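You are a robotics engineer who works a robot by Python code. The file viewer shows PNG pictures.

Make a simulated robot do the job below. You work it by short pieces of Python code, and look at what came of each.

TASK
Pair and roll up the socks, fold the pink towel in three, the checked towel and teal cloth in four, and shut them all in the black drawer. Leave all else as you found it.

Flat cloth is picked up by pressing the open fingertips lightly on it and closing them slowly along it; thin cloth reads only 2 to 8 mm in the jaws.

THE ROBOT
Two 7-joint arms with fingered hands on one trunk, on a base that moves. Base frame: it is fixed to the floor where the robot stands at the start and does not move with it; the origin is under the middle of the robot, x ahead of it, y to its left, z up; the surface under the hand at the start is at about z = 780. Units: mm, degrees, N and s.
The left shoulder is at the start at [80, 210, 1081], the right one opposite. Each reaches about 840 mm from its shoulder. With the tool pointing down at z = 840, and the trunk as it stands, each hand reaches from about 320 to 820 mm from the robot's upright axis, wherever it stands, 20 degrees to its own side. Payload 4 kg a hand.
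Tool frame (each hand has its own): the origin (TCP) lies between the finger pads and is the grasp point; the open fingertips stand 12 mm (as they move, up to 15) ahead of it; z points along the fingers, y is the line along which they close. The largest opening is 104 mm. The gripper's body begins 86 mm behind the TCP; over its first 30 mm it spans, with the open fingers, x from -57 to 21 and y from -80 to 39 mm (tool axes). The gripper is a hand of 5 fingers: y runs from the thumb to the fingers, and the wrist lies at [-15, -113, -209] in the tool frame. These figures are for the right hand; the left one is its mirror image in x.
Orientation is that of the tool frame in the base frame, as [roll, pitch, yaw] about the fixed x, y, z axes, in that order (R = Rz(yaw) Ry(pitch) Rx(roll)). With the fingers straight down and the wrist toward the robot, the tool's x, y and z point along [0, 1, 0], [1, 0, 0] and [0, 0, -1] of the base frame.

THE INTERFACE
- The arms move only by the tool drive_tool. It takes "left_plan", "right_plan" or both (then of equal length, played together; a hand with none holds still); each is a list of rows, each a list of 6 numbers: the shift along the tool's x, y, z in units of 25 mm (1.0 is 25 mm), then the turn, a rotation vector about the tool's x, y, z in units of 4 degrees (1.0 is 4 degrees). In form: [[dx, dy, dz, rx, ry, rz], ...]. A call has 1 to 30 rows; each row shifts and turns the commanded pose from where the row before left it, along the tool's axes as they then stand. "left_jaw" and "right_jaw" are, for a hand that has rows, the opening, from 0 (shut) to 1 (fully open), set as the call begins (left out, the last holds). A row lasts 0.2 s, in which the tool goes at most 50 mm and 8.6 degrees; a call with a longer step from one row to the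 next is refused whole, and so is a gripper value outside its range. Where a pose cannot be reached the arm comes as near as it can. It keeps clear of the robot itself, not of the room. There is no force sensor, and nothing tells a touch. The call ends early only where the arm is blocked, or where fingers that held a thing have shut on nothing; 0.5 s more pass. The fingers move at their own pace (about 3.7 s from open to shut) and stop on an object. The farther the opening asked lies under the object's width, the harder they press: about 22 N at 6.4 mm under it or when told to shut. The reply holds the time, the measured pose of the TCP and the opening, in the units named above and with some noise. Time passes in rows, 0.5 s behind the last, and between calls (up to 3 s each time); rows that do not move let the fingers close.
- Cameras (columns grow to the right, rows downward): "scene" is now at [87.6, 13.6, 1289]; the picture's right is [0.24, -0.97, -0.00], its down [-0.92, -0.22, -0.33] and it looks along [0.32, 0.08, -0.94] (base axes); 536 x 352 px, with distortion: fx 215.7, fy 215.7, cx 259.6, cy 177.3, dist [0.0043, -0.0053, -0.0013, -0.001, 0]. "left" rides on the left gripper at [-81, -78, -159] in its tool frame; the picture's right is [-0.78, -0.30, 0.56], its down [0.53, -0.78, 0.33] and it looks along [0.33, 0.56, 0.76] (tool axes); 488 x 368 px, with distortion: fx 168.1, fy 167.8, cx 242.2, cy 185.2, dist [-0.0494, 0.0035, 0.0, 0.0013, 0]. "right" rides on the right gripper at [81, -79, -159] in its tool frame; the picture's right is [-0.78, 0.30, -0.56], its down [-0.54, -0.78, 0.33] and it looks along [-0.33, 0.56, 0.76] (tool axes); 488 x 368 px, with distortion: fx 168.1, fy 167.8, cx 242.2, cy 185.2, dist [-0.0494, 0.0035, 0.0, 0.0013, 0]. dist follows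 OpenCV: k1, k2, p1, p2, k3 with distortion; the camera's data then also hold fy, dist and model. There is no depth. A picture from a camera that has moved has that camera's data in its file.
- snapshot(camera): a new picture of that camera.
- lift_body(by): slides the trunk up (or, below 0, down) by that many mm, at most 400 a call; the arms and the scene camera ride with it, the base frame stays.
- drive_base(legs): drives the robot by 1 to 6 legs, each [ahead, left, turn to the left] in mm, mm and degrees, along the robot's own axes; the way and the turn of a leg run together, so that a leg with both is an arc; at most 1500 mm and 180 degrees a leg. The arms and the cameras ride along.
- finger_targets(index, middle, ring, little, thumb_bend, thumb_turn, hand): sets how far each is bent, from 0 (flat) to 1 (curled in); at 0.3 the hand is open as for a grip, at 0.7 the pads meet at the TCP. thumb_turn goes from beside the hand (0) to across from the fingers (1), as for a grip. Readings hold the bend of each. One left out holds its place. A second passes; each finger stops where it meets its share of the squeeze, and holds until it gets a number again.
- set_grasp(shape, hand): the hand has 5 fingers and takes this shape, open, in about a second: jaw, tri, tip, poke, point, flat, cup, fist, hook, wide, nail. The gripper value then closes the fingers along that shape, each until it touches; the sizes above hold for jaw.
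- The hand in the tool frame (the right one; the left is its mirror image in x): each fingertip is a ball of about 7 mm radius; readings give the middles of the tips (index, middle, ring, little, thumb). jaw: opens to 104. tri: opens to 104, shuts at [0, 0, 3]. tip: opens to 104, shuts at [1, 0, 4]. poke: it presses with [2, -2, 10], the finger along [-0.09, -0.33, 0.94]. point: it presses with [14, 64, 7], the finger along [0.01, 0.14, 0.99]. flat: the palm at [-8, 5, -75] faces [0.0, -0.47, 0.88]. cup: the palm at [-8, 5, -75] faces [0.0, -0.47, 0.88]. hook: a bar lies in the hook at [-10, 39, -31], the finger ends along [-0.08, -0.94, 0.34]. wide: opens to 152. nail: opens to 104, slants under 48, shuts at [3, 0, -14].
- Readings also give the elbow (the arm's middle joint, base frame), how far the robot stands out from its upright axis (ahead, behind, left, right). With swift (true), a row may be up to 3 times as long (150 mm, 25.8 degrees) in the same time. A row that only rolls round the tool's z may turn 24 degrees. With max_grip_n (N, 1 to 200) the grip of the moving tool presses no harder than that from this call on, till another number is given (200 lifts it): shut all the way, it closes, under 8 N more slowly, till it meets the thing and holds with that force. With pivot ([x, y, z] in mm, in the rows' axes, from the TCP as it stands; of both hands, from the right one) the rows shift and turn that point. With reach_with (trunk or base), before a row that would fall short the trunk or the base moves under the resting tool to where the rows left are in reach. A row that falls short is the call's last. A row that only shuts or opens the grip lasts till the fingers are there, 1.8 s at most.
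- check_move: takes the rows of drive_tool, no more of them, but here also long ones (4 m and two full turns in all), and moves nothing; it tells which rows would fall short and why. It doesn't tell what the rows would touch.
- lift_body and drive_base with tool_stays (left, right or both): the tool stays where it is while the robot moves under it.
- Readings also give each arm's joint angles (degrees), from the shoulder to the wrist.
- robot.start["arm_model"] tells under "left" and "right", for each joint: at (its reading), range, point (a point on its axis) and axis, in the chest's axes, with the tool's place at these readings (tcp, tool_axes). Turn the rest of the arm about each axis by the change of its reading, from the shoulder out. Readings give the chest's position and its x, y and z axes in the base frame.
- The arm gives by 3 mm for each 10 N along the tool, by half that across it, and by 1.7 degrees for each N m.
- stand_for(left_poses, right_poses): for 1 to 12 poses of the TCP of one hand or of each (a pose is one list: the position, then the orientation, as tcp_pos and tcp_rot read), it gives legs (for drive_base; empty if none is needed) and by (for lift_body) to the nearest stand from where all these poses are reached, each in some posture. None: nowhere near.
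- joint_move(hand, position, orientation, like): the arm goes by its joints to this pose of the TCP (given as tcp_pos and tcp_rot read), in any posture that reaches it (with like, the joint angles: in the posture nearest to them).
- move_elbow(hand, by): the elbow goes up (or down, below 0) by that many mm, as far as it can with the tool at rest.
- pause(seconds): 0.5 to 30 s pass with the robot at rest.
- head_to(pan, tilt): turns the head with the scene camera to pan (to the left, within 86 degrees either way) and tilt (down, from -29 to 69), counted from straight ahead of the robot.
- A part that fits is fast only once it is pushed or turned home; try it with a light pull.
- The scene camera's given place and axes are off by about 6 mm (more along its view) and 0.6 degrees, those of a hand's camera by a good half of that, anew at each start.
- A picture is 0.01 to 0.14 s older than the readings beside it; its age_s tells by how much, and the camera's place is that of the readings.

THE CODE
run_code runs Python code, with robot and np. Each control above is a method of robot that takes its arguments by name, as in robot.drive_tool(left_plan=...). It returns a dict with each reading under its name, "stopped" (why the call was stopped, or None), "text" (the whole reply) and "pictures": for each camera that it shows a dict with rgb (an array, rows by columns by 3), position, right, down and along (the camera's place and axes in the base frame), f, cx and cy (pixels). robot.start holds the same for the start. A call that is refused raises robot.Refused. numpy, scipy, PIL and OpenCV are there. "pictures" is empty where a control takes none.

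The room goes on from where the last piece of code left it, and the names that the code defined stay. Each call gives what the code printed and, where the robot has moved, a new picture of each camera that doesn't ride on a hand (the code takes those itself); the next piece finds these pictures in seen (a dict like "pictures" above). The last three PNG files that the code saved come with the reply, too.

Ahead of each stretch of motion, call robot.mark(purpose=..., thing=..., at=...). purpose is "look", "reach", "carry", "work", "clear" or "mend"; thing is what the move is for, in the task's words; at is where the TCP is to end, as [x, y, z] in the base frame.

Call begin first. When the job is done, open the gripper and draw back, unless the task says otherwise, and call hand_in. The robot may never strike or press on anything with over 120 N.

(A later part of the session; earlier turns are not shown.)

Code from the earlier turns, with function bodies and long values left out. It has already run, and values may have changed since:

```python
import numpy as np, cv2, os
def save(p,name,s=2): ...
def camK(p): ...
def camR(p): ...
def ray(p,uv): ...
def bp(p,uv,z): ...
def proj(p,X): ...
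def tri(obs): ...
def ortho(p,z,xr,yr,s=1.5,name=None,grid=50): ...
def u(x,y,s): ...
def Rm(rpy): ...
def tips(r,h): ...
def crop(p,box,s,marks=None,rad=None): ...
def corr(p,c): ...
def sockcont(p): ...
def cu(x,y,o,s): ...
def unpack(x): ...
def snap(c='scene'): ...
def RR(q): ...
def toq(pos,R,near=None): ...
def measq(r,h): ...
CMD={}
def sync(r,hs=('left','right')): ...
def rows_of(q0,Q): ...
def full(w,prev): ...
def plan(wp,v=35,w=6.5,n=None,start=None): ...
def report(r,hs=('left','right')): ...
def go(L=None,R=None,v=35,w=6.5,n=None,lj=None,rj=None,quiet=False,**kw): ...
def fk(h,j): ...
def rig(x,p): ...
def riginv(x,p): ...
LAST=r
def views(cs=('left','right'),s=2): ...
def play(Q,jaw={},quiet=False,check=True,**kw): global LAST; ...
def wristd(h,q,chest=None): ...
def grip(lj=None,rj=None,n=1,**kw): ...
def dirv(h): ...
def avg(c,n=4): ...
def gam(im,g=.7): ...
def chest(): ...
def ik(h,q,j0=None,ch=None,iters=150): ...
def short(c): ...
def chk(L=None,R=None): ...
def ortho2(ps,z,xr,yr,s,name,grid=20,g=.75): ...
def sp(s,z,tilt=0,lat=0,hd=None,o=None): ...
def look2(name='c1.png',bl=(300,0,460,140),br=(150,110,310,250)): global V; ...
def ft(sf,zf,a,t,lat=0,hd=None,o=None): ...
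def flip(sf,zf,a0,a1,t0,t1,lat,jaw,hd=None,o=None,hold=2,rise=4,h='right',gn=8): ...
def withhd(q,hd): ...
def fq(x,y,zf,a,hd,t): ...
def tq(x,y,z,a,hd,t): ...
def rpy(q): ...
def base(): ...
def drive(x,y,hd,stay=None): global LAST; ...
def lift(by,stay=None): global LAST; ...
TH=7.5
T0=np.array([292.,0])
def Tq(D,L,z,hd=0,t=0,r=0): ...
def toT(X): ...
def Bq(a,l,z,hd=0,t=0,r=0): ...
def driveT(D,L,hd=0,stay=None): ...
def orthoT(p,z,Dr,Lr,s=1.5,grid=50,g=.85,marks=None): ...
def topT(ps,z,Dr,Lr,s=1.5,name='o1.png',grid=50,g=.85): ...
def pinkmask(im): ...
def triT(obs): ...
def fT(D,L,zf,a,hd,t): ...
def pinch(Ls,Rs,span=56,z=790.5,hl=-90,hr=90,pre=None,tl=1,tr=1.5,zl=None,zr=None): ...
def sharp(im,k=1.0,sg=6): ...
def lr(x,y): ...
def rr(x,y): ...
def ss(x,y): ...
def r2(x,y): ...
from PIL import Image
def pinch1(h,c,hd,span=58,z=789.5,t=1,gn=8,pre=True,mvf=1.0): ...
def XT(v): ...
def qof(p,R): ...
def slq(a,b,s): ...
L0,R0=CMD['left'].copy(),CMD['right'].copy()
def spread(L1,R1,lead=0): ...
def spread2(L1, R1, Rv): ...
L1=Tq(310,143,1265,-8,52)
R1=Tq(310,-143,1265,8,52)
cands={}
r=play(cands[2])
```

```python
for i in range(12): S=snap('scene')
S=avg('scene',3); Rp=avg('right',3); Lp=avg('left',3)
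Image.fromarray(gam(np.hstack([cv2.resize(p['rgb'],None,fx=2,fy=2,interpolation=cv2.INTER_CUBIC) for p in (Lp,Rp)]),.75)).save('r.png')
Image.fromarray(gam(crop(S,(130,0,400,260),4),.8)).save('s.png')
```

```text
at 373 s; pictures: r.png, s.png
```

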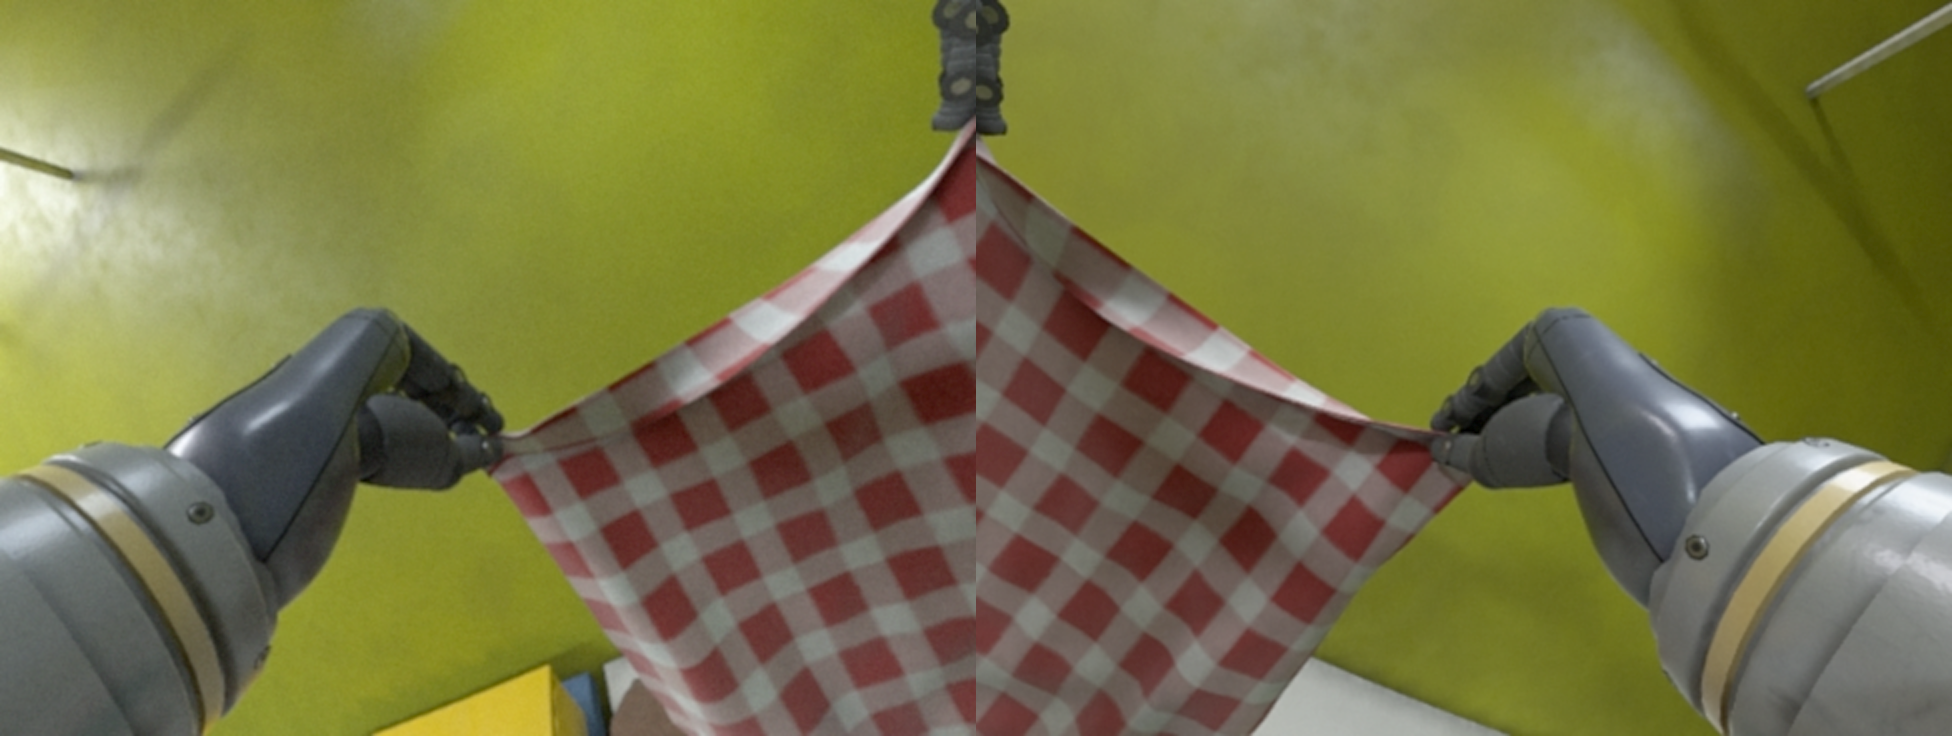

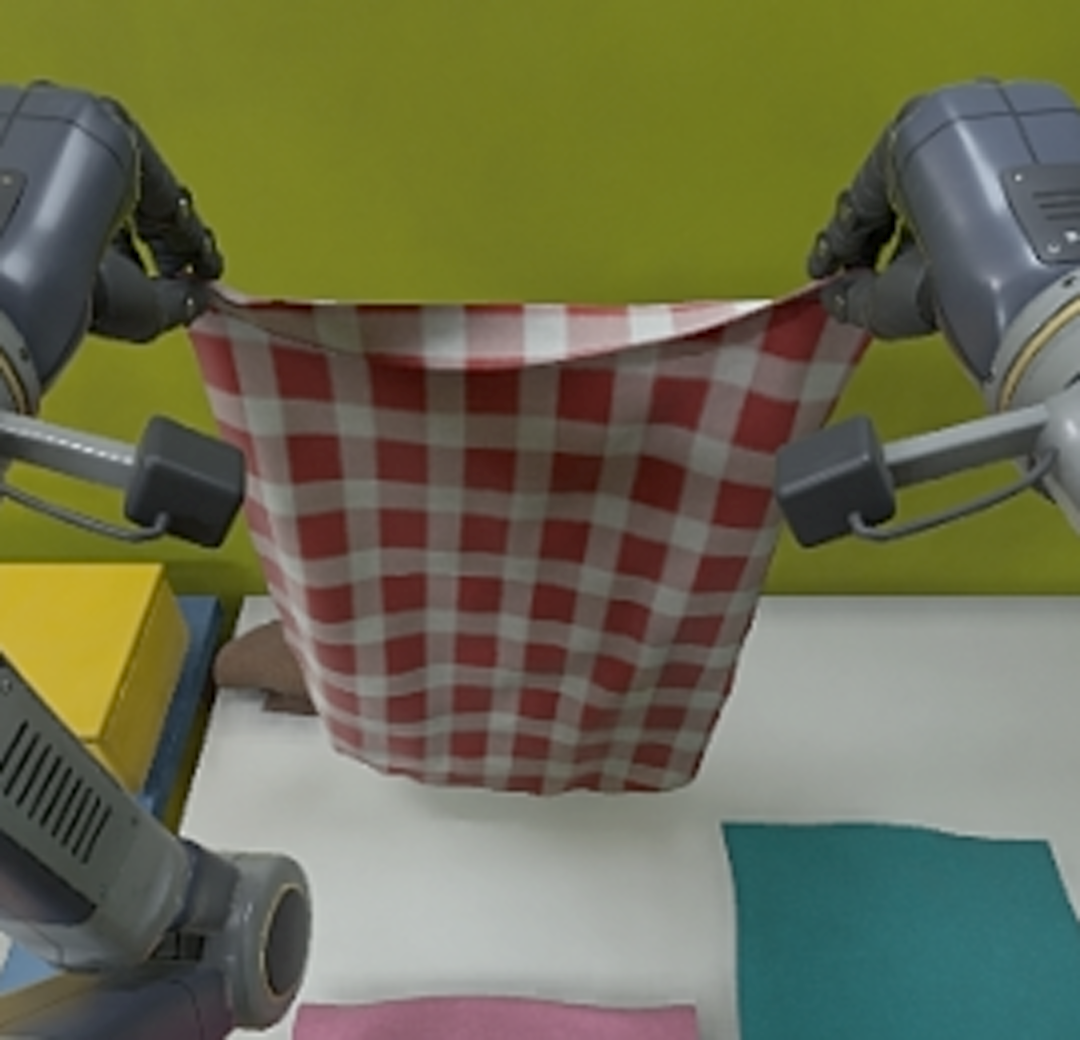

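```python
S=avg('scene',10)
def frontal(p,D,Lr,Zr,s=2,grid=50,g=.7):
    Zs=np.arange(Zr[1],Zr[0],-1/s); Ls=np.arange(Lr[1],Lr[0],-1/s); LL,ZZ=np.meshgrid(Ls,Zs)
    XY=T0+D*dirv(TH)+LL.reshape(-1,1)*dirv(TH+90)
    uv=proj(p,np.c_[XY,ZZ.ravel()]).astype(np.float32)
    im=gam(cv2.remap(p['rgb'],uv[:,0].reshape(ZZ.shape),uv[:,1].reshape(ZZ.shape),cv2.INTER_CUBIC),g); ov=im.copy()
    zs=range(int(np.ceil(Zr[0]/grid))*grid,int(Zr[1])+1,grid); ls=range(int(np.ceil(Lr[0]/grid))*grid,int(Lr[1])+1,grid)
    for x in zs: r_=int(round((Zr[1]-x)*s)); cv2.line(ov,(0,r_),(im.shape[1],r_),(0,0,255),1)
    for y in ls: c=int(round((Lr[1]-y)*s)); cv2.line(ov,(c,0),(c,im.shape[0]),(0,0,255),1)
    im=cv2.addWeighted(ov,.25,im,.75,0)
    for x in zs: cv2.putText(im,str(x),(2,int(round((Zr[1]-x)*s))-2),0,.42,(255,255,0),1,cv2.LINE_AA)
    for y in ls: cv2.putText(im,str(y),(int(round((Lr[1]-y)*s))+2,12),0,.42,(255,255,0),1,cv2.LINE_AA)
    return im
Image.fromarray(frontal(S,315,(-220,220),(760,1300),2.4)).save('o1.png')
```

```text
at 373 s; pictures: o1.png
```

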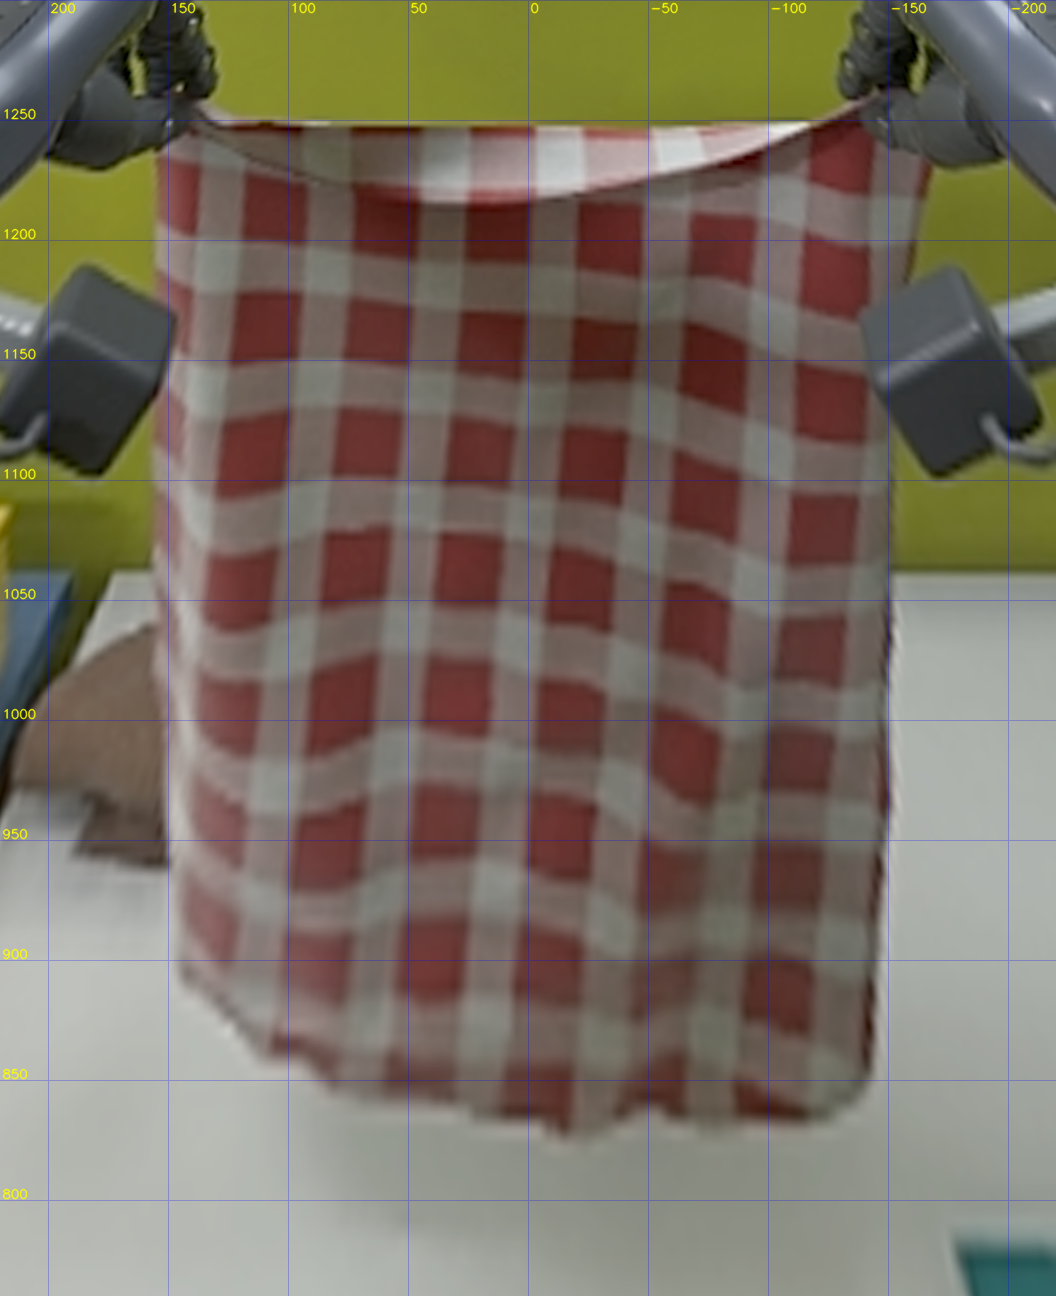

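```python
S=avg('scene',24)
Image.fromarray(gam(crop(S,(195,140,325,215),11),.7)).save('s.png')
```

```text
at 373 s; pictures: s.png
```

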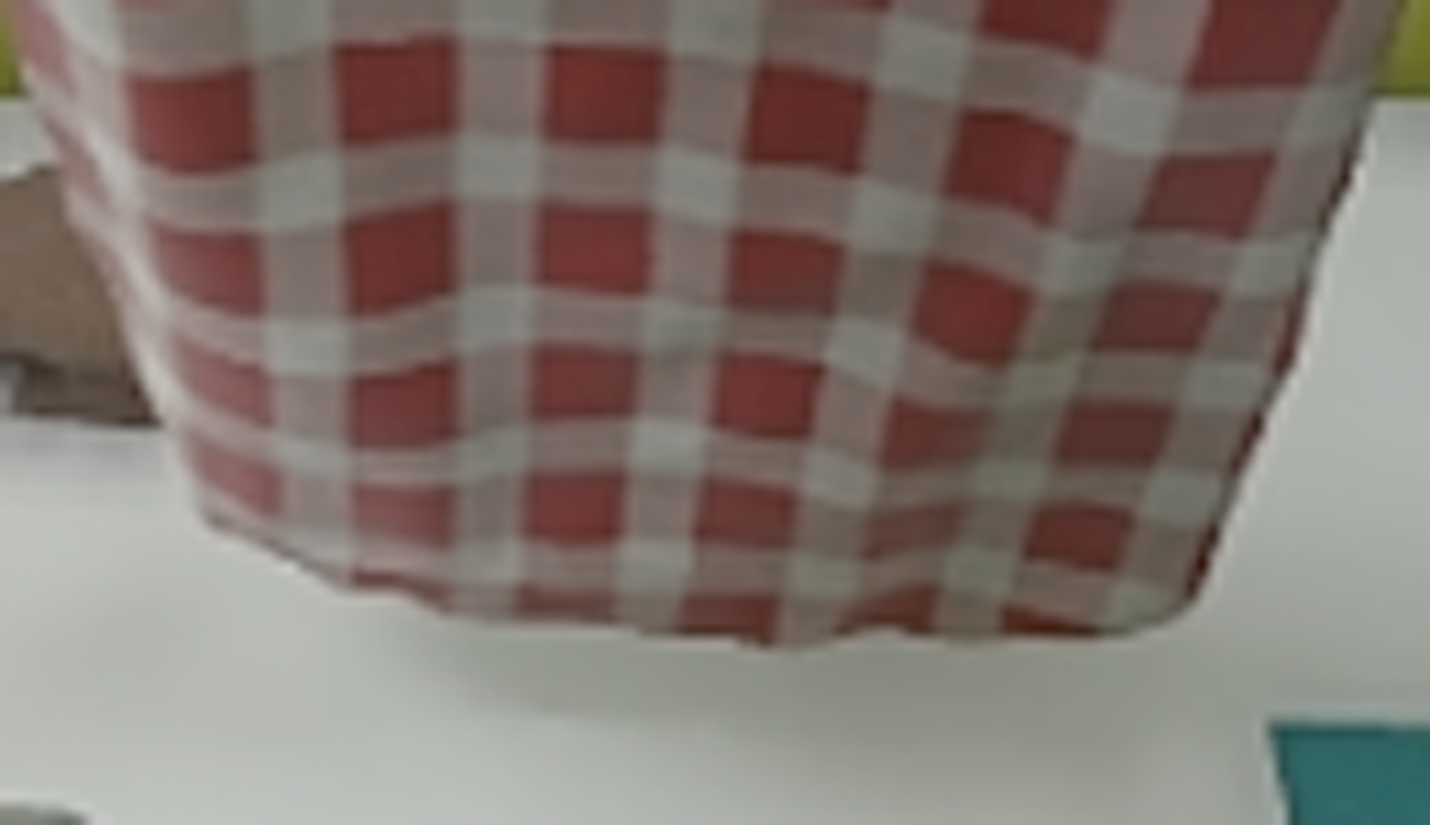

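```python
robot.mark(purpose='carry',thing='checked towel',at=Tq(185,-143,1265)[:3].round().tolist())
r=driveT(-305,-3,0)
for h in ('left','right'): print(h,toT(CMD[h][:3]),CMD[h][2:])
print(toT(r['robot x, y, heading'][:2]))
```

```text
base [-13.2, -48.9, 7.7] chest z 1211.1
left t 375.2 q [460.7, 172.7, 1264.9, 0.1, 52.1, -0.2] err [0.0, 0.0, 0.0, 0.0, 0.0, 0.0] w 0.0 elb [260.0, 167.0, 1007.0]
right t 375.2 q [500.8, -111.5, 1264.7, 15.9, 52.1, 0.2] err [0.0, 0.0, 0.0, 0.0, 0.0, 0.0] w 0.0 elb [325.0, -395.0, 1090.0]
left [189.79862151 149.20275893] [ 1.26490000e+03  1.28455376e-01  5.20998879e+01 -1.62790561e-01]
right [ 192.46001662 -137.79997098] [1.26470000e+03 1.58715446e+01 5.20998879e+01 1.62790561e-01]
[-308.97170249   -8.64505986]
at 375 s; pictures: scene
```

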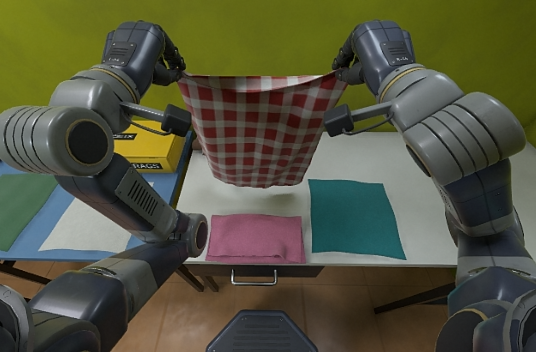

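```python
def two(D,z,t,half=145,c=6,hd=8,r=0): return Tq(D,c+half,z,-hd,t,r),Tq(D,c-half,z,hd,t,-r)
def go2(ws,**kw):
    P=[two(*w) for w in ws]; return go(L=[p[0] for p in P],R=[p[1] for p in P],**kw)
robot.mark(purpose='work',thing='checked towel',at=two(270,1150,40)[1][:3].round().tolist())
r=go2([(192,1205,44),(235,1180,42),(275,1150,40)],v=14)
S=avg('scene',3)
Image.fromarray(gam(crop(S,(180,90,340,230),8),.7)).save('s.png')
```

```text
left t 379.0 q [544.5, 185.2, 1149.8, -0.6, 40.0, -0.1] err [-0.4, -0.4, -0.2, -0.1, -0.0, -0.1] w 0.0 elb [206.0, 171.0, 961.0]
right t 379.0 q [582.7, -101.6, 1149.7, 15.6, 40.0, -0.0] err [-0.1, 0.3, -0.3, 0.1, 0.0, -0.0] w 0.0 elb [295.0, -388.0, 1039.0]
at 380 s; pictures: scene, s.png
```

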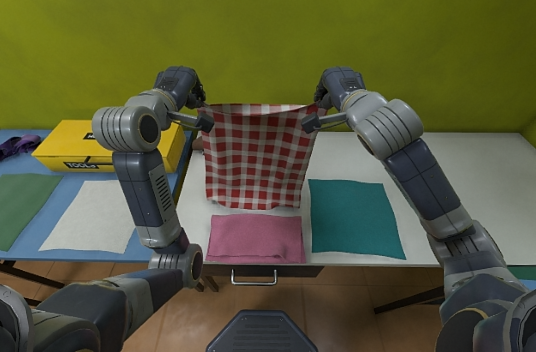

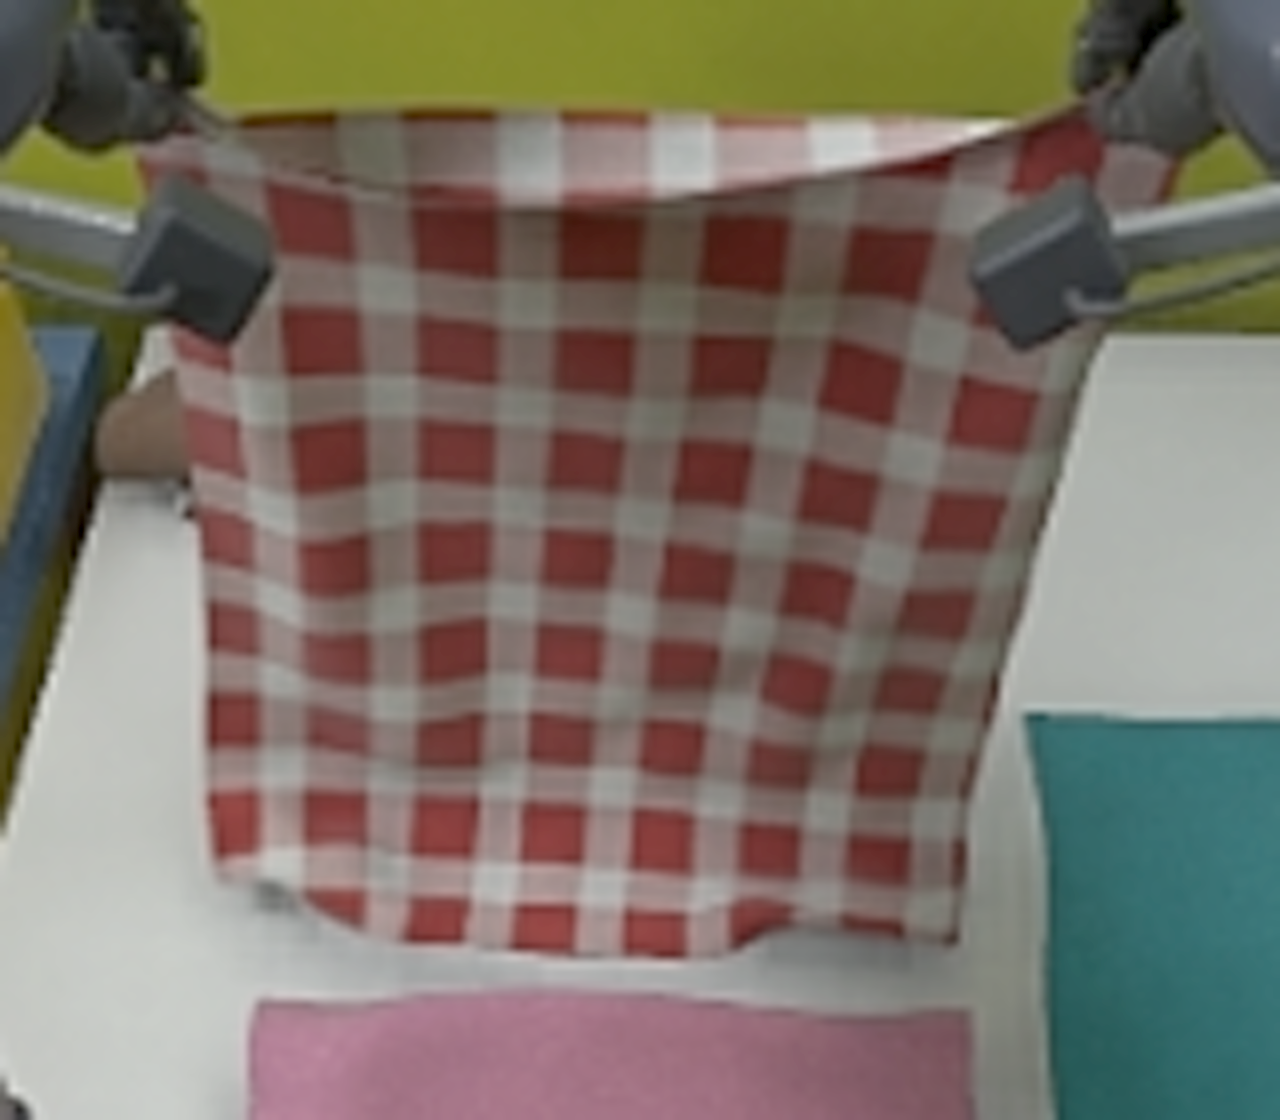

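```python
S=avg('scene',24)
Image.fromarray(gam(crop(S,(198,175,308,220),13),.7)).save('s.png')
topT([S],782,(140,320),(-200,220),s=3.4,name='o1.png',grid=50)
```

```text
at 380 s; pictures: s.png, o1.png
```

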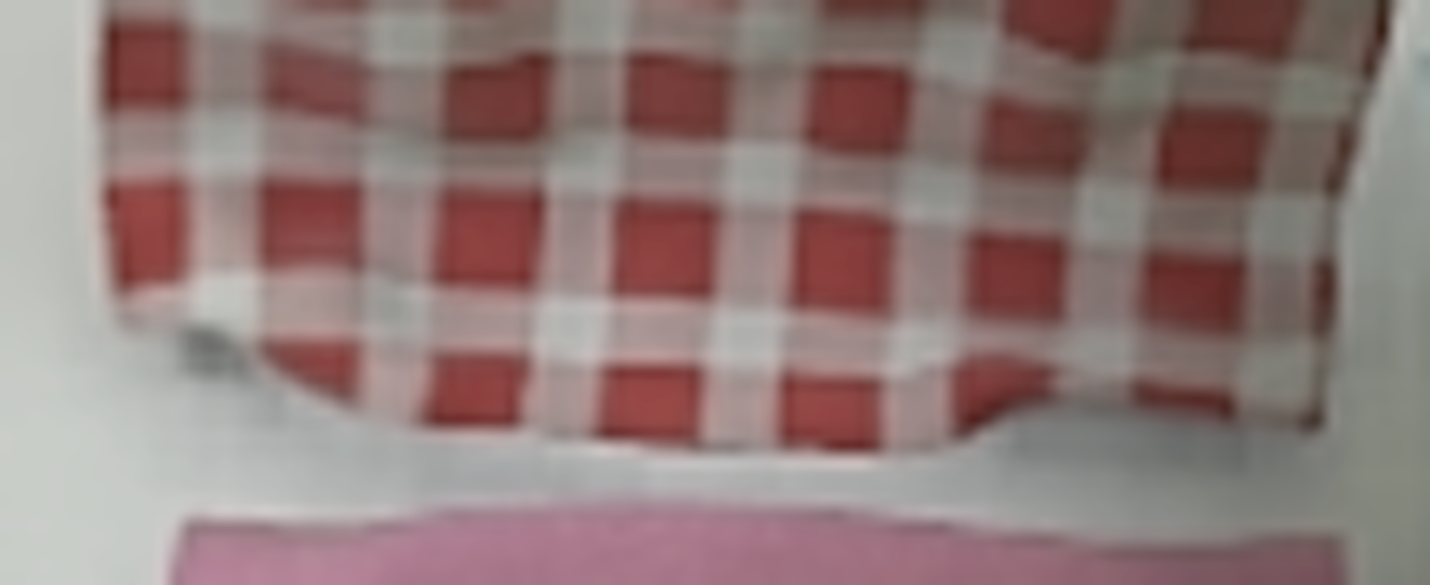

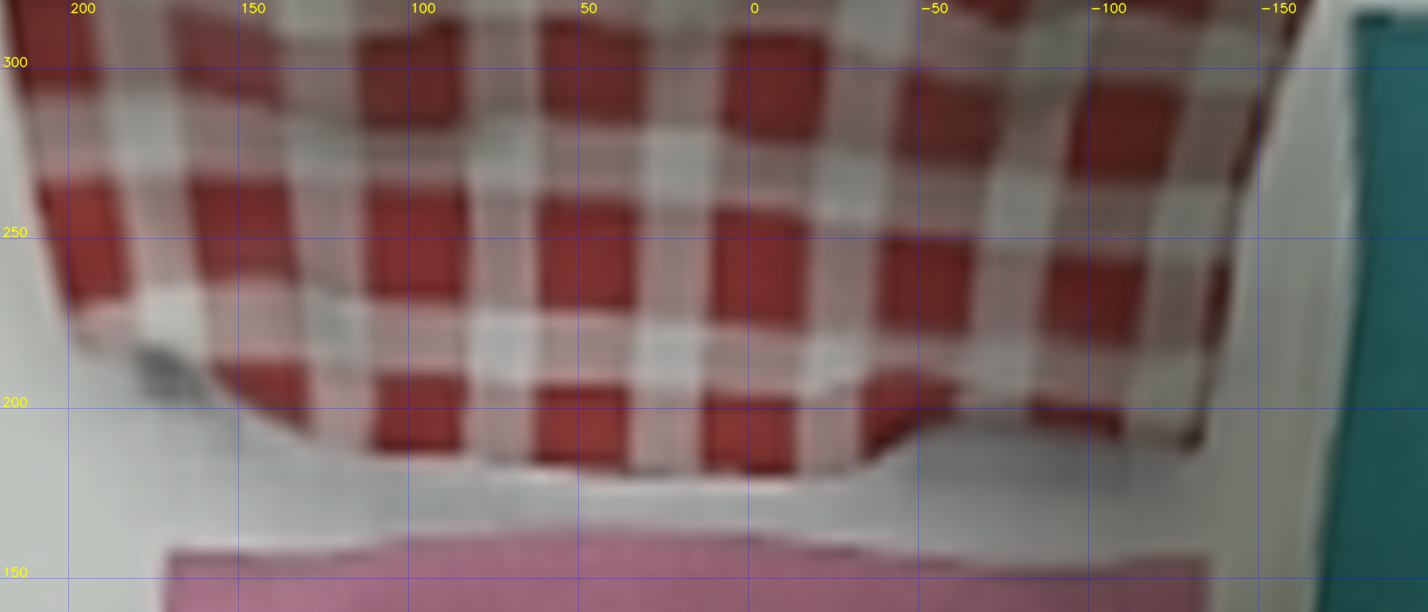

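```python
r=go2([(350,1152,40,145,-14)],v=16)
S=avg('scene',8)
Image.fromarray(gam(crop(S,(198,165,318,220),12),.7)).save('s.png')
topT([S],782,(140,340),(-200,220),s=3.4,name='o1.png',grid=50)
```

```text
left t 381.9 q [621.4, 175.1, 1152.4, -0.6, 40.1, -0.1] err [-0.5, -0.5, 0.4, -0.1, 0.1, -0.1] w 0.0 elb [239.0, 167.0, 986.0]
right t 381.9 q [659.1, -111.4, 1152.3, 15.6, 40.1, 0.0] err [-0.7, 0.6, 0.3, 0.1, 0.1, 0.0] w 0.0 elb [313.0, -385.0, 1059.0]
at 383 s; pictures: scene, s.png, o1.png
```

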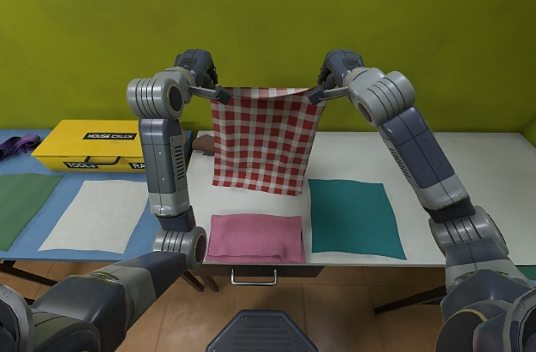

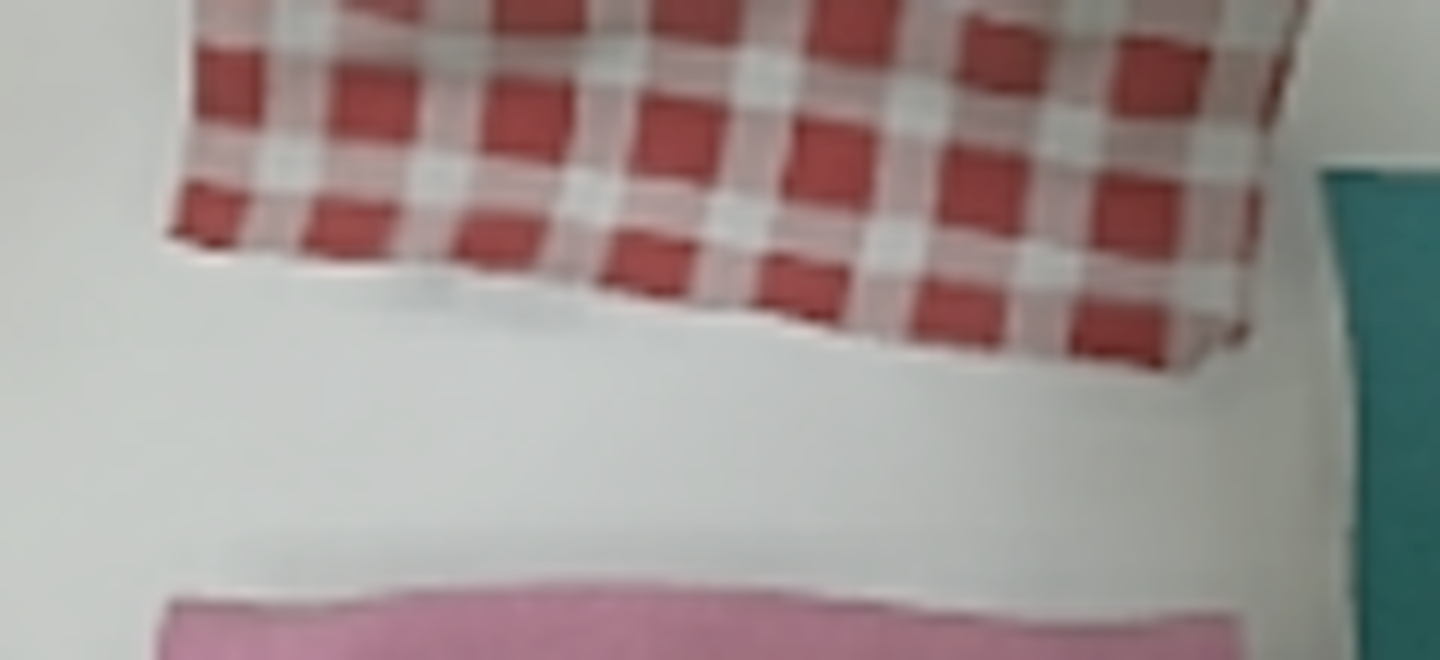

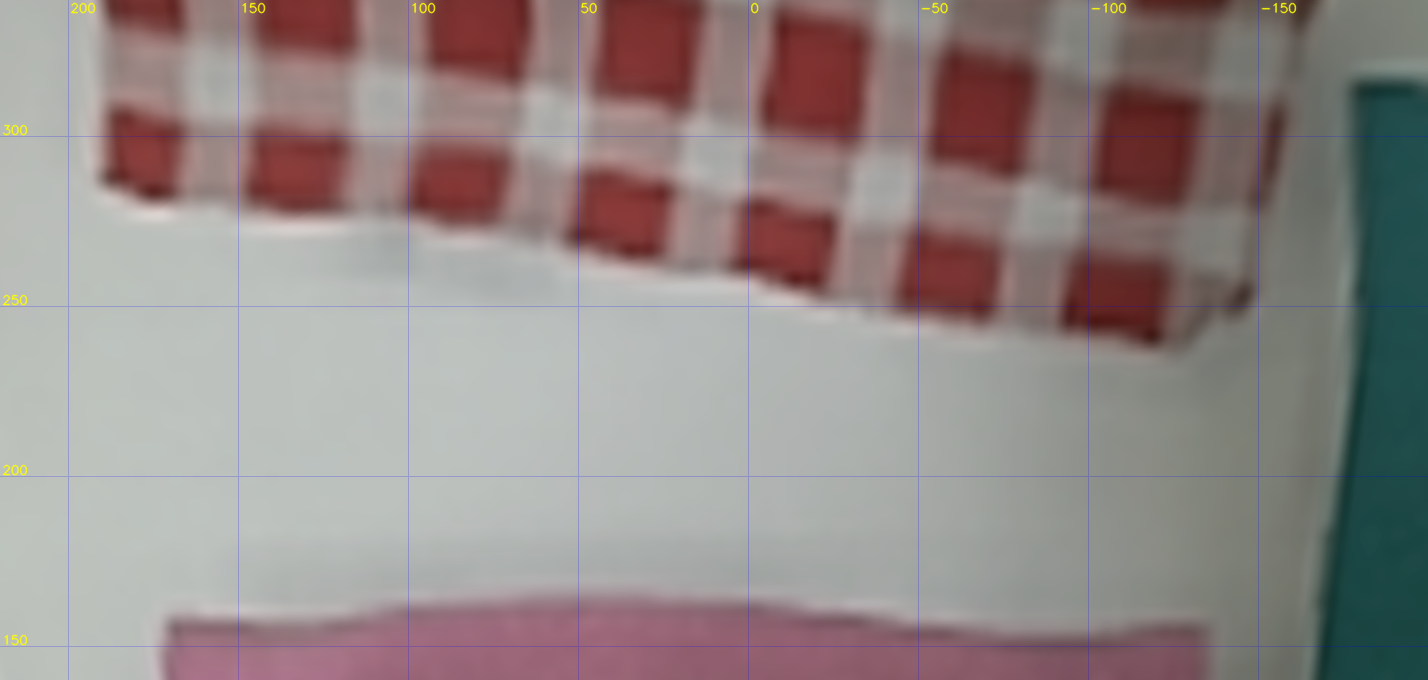

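```python
O=np.array([259.,22.]); HA=-8.
def loc(x,y): return O+x*dirv(HA)+y*dirv(HA+90)
def pair(x,h,tl,tr,yc=0,half=145,dxl=0,dhl=0,hd=8):
    return Tq(*loc(x+dxl,yc+half),780+h+dhl,HA-hd,tl),Tq(*loc(x,yc-half),780+h,HA+hd,tr)
W=[pair(160,296,44,44,-14,dhl=-8),pair(240,200,50,50,-8,dhl=-10),pair(185,182,45,48,-5,dhl=-9),pair(120,146,35,46,-2,dxl=4,dhl=-8),pair(70,98,25,45,0,dxl=7,dhl=-5),pair(38,52,18,45,0,dxl=9)]
Lw=[w[0] for w in W]; Rw=[w[1] for w in W]
print([toT(q[:3]).round() for q in Lw])
robot.mark(purpose='work',thing='checked towel',at=Rw[-1][:3].round().tolist())
r=go(L=Lw,R=Rw,v=20)
S=avg('scene',4); Lp=avg('left',4); Rp=avg('right',4)
Image.fromarray(gam(np.hstack([cv2.resize(p['rgb'],None,fx=2,fy=2,interpolation=cv2.INTER_CUBIC) for p in (Lp,Rp)]),.8)).save('r.png')
topT([S],782,(140,560),(-240,260),s=2.6,name='o1.png',grid=50)
```

```text
[array([436., 129.]), array([516., 124.]), array([462., 135.]), array([402., 146.]), array([355., 155.]), array([326., 159.])]
left t 388.9 q [593.5, 200.5, 831.4, -8.6, 17.9, -0.0] err [-0.7, 0.3, -0.6, -0.1, -0.1, -0.0] w 0.0 elb [135.0, 192.0, 927.0]
right t 388.9 q [582.2, -88.8, 831.9, 7.5, 45.0, 0.1] err [-0.4, 0.9, -0.1, 0.0, -0.0, 0.1] w 0.0 elb [80.0, -253.0, 911.0]
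at 389 s; pictures: scene, r.png, o1.png
```

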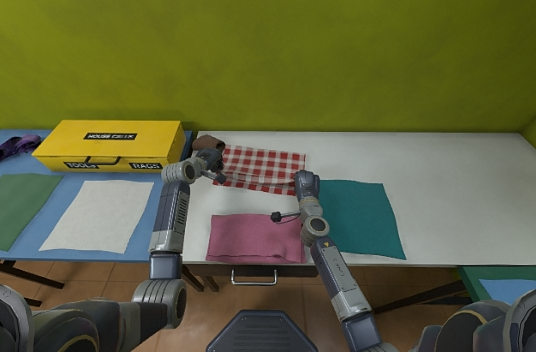

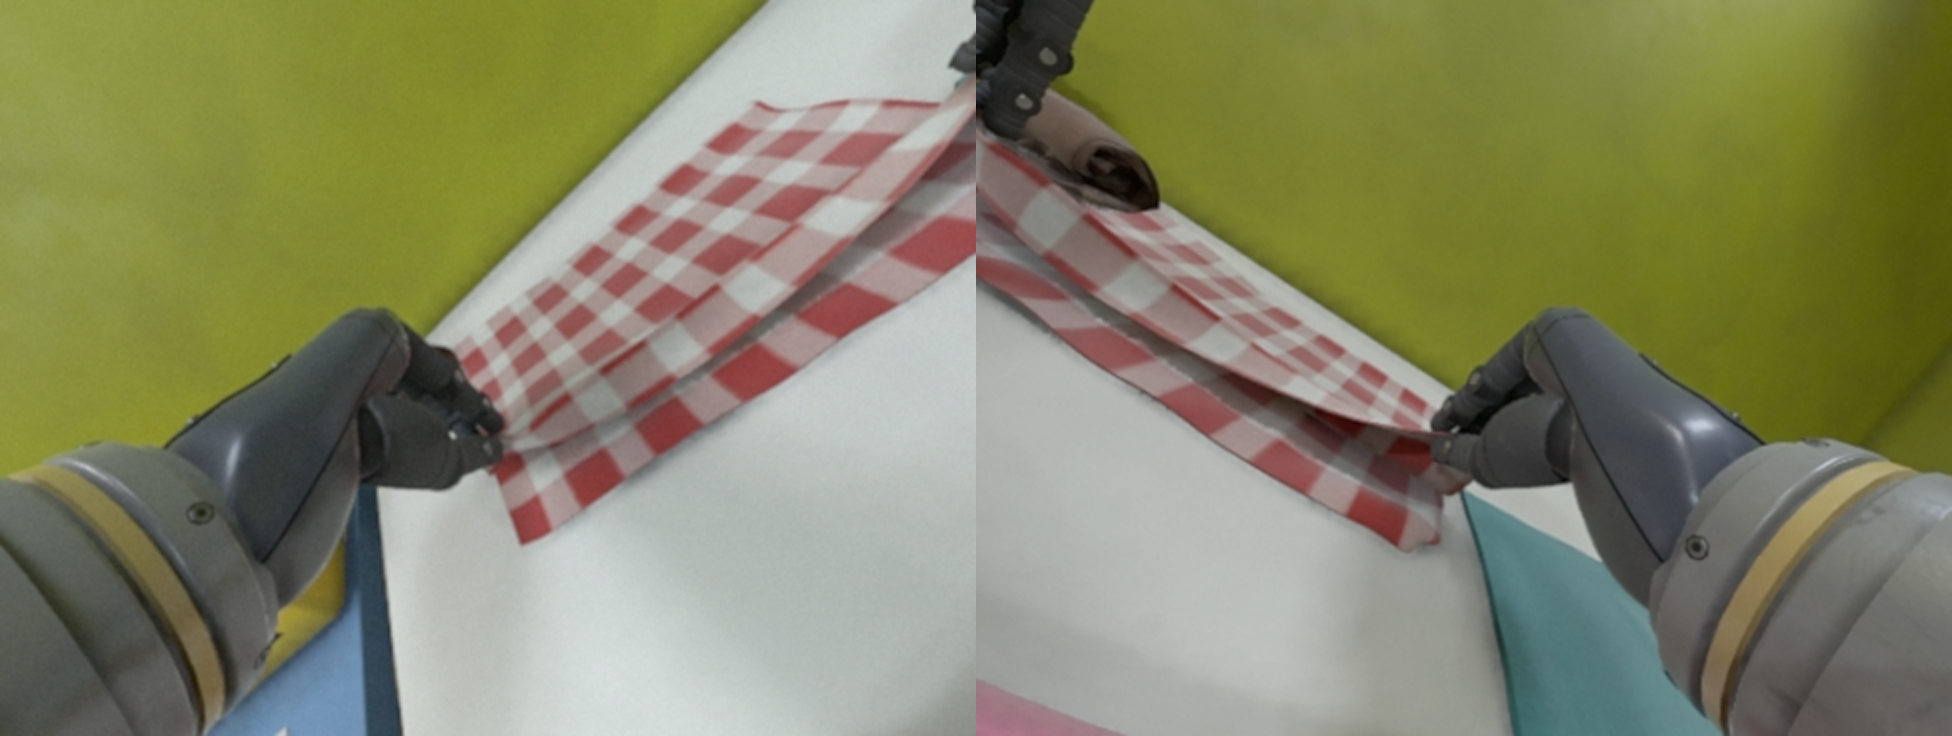

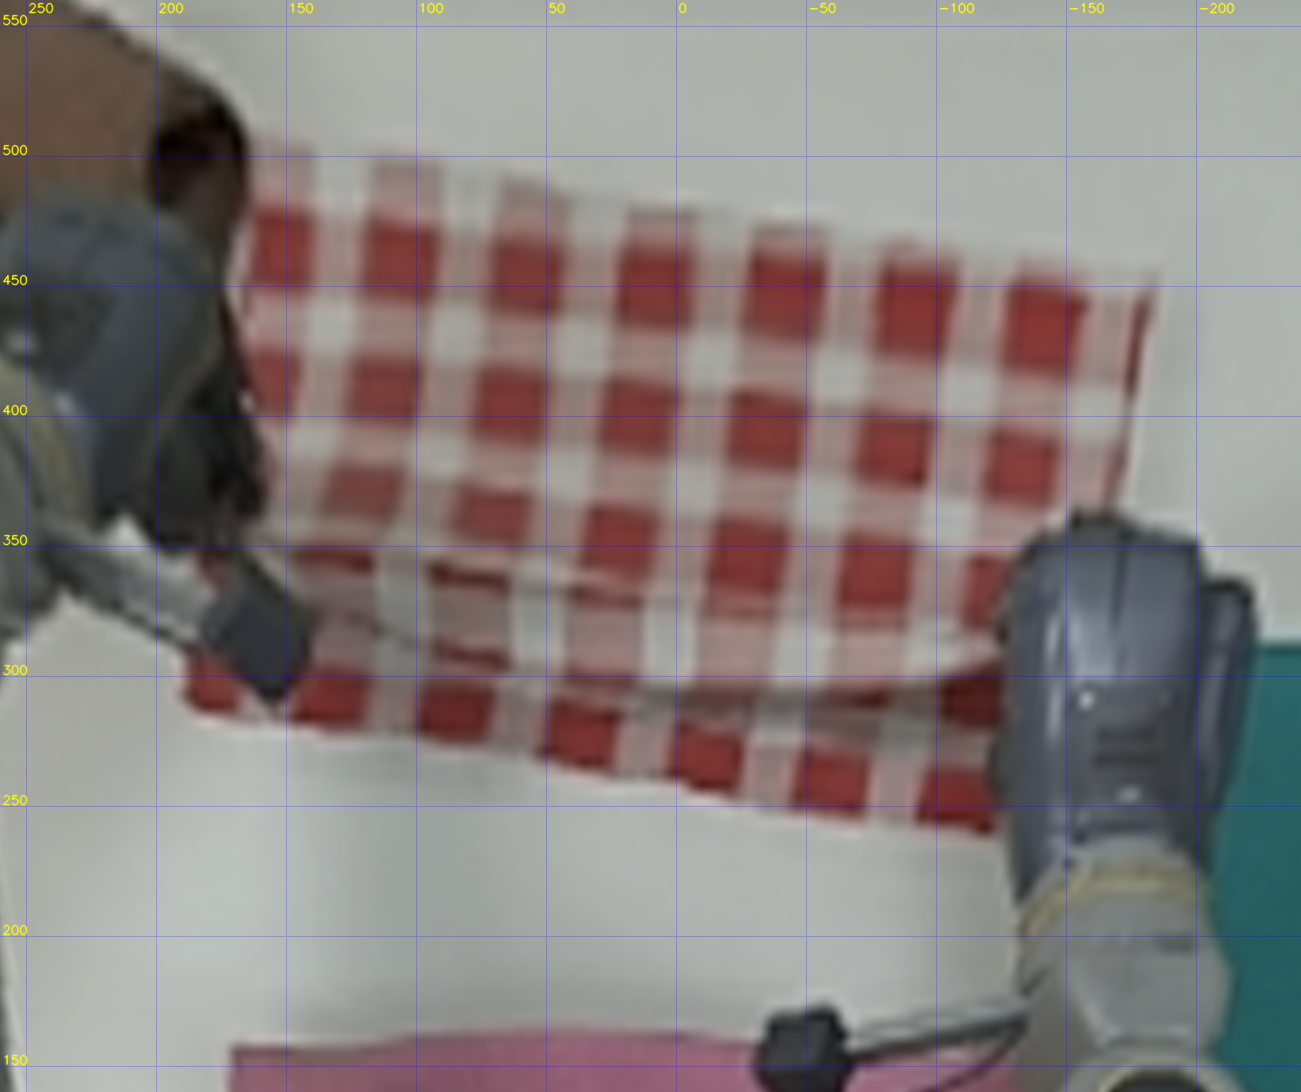

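```python
ims=[np.hstack([orthoT(p,z,(220,380),(-170,210),2.4,50) for p in (Lp,Rp)]) for z in (782,810,825)]
Image.fromarray(np.vstack(ims)).save('o1.png')
Image.fromarray(gam(np.hstack([crop(Lp,(215,185,315,285),8),crop(Rp,(170,185,270,285),8)]),.7)).save('r.png')
for h in ('left','right'): print(h,toT(CMD[h][:3]),CMD[h][2:])
```

```text
left [325.72269887 159.04773422] [832.   -8.5  18.    0. ]
right [ 276.45008697 -126.8774478 ] [832.    7.5  45.    0. ]
at 389 s; pictures: o1.png, r.png
```

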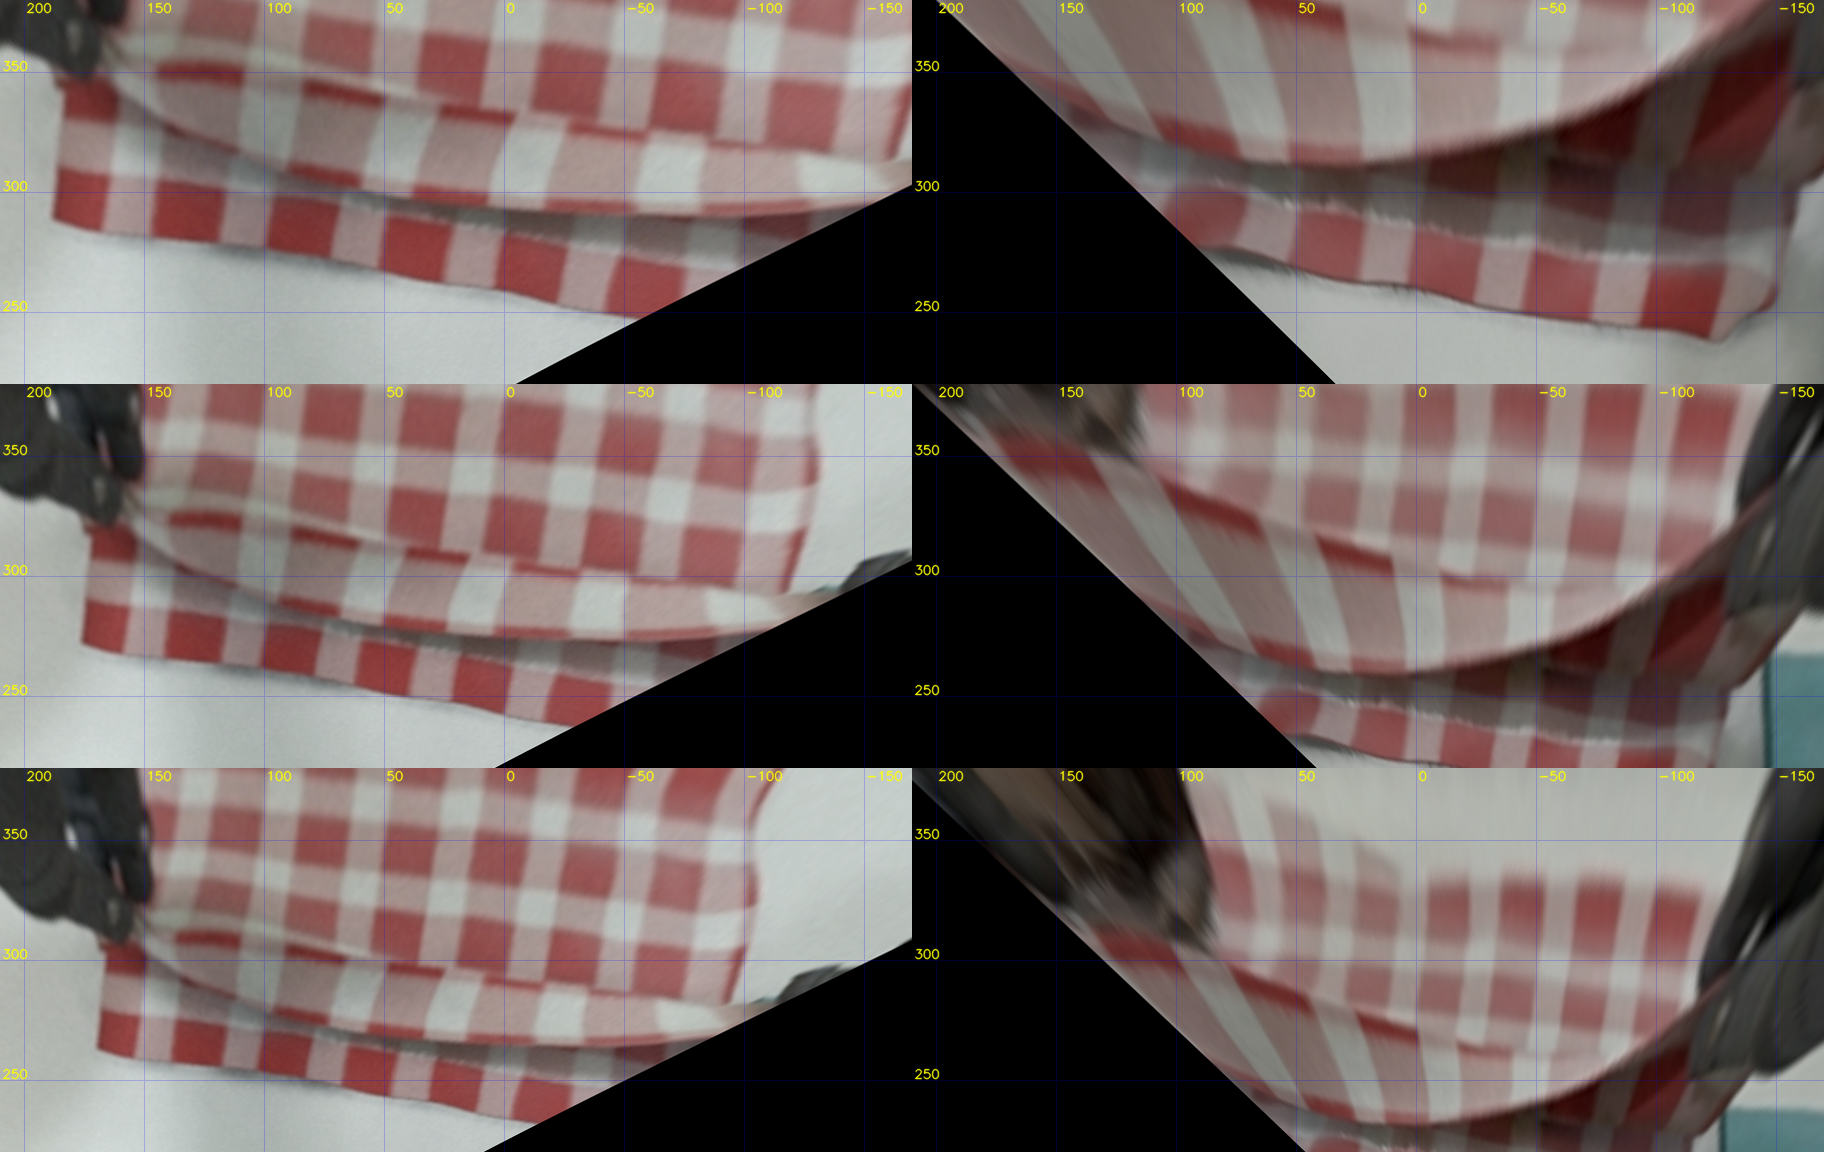

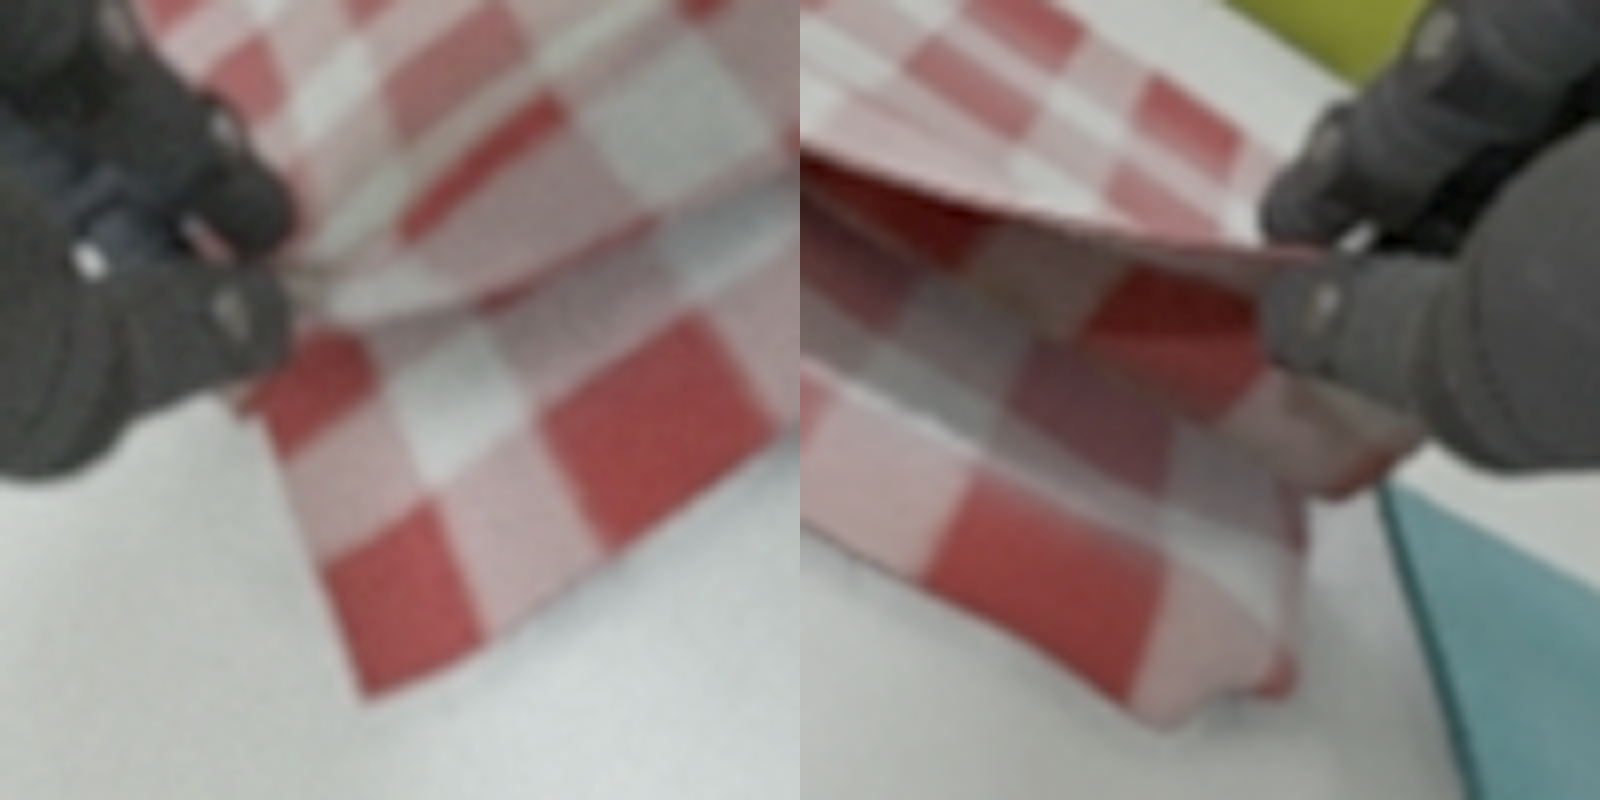

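```python
Lw=[Tq(304,166,826,-12,12),Tq(311,165,797,-10,6)]
Rw=[Tq(247,-124,829,-2,45),Tq(254,-125,804,-4,45)]
r=go(L=Lw,R=Rw,v=10)
look2('c1.png',bl=(215,170,355,290),br=(130,170,270,290))
S=avg('scene',4)
topT([S],782,(200,540),(-240,240),s=2.6,name='o1.png',grid=50)
```

```text
left t 390.8 q [578.9, 204.5, 797.6, -2.5, 6.1, -0.0] err [0.1, 0.3, 0.6, 0.0, 0.1, -0.0] w 0.0 elb [150.0, 189.0, 933.0]
right t 390.8 q [560.1, -89.5, 803.7, 3.9, 44.8, -0.1] err [-0.0, 1.3, -0.3, 0.4, -0.2, -0.1] w 0.0 elb [61.0, -244.0, 913.0]
at 391 s; pictures: scene, c1.png, o1.png
```

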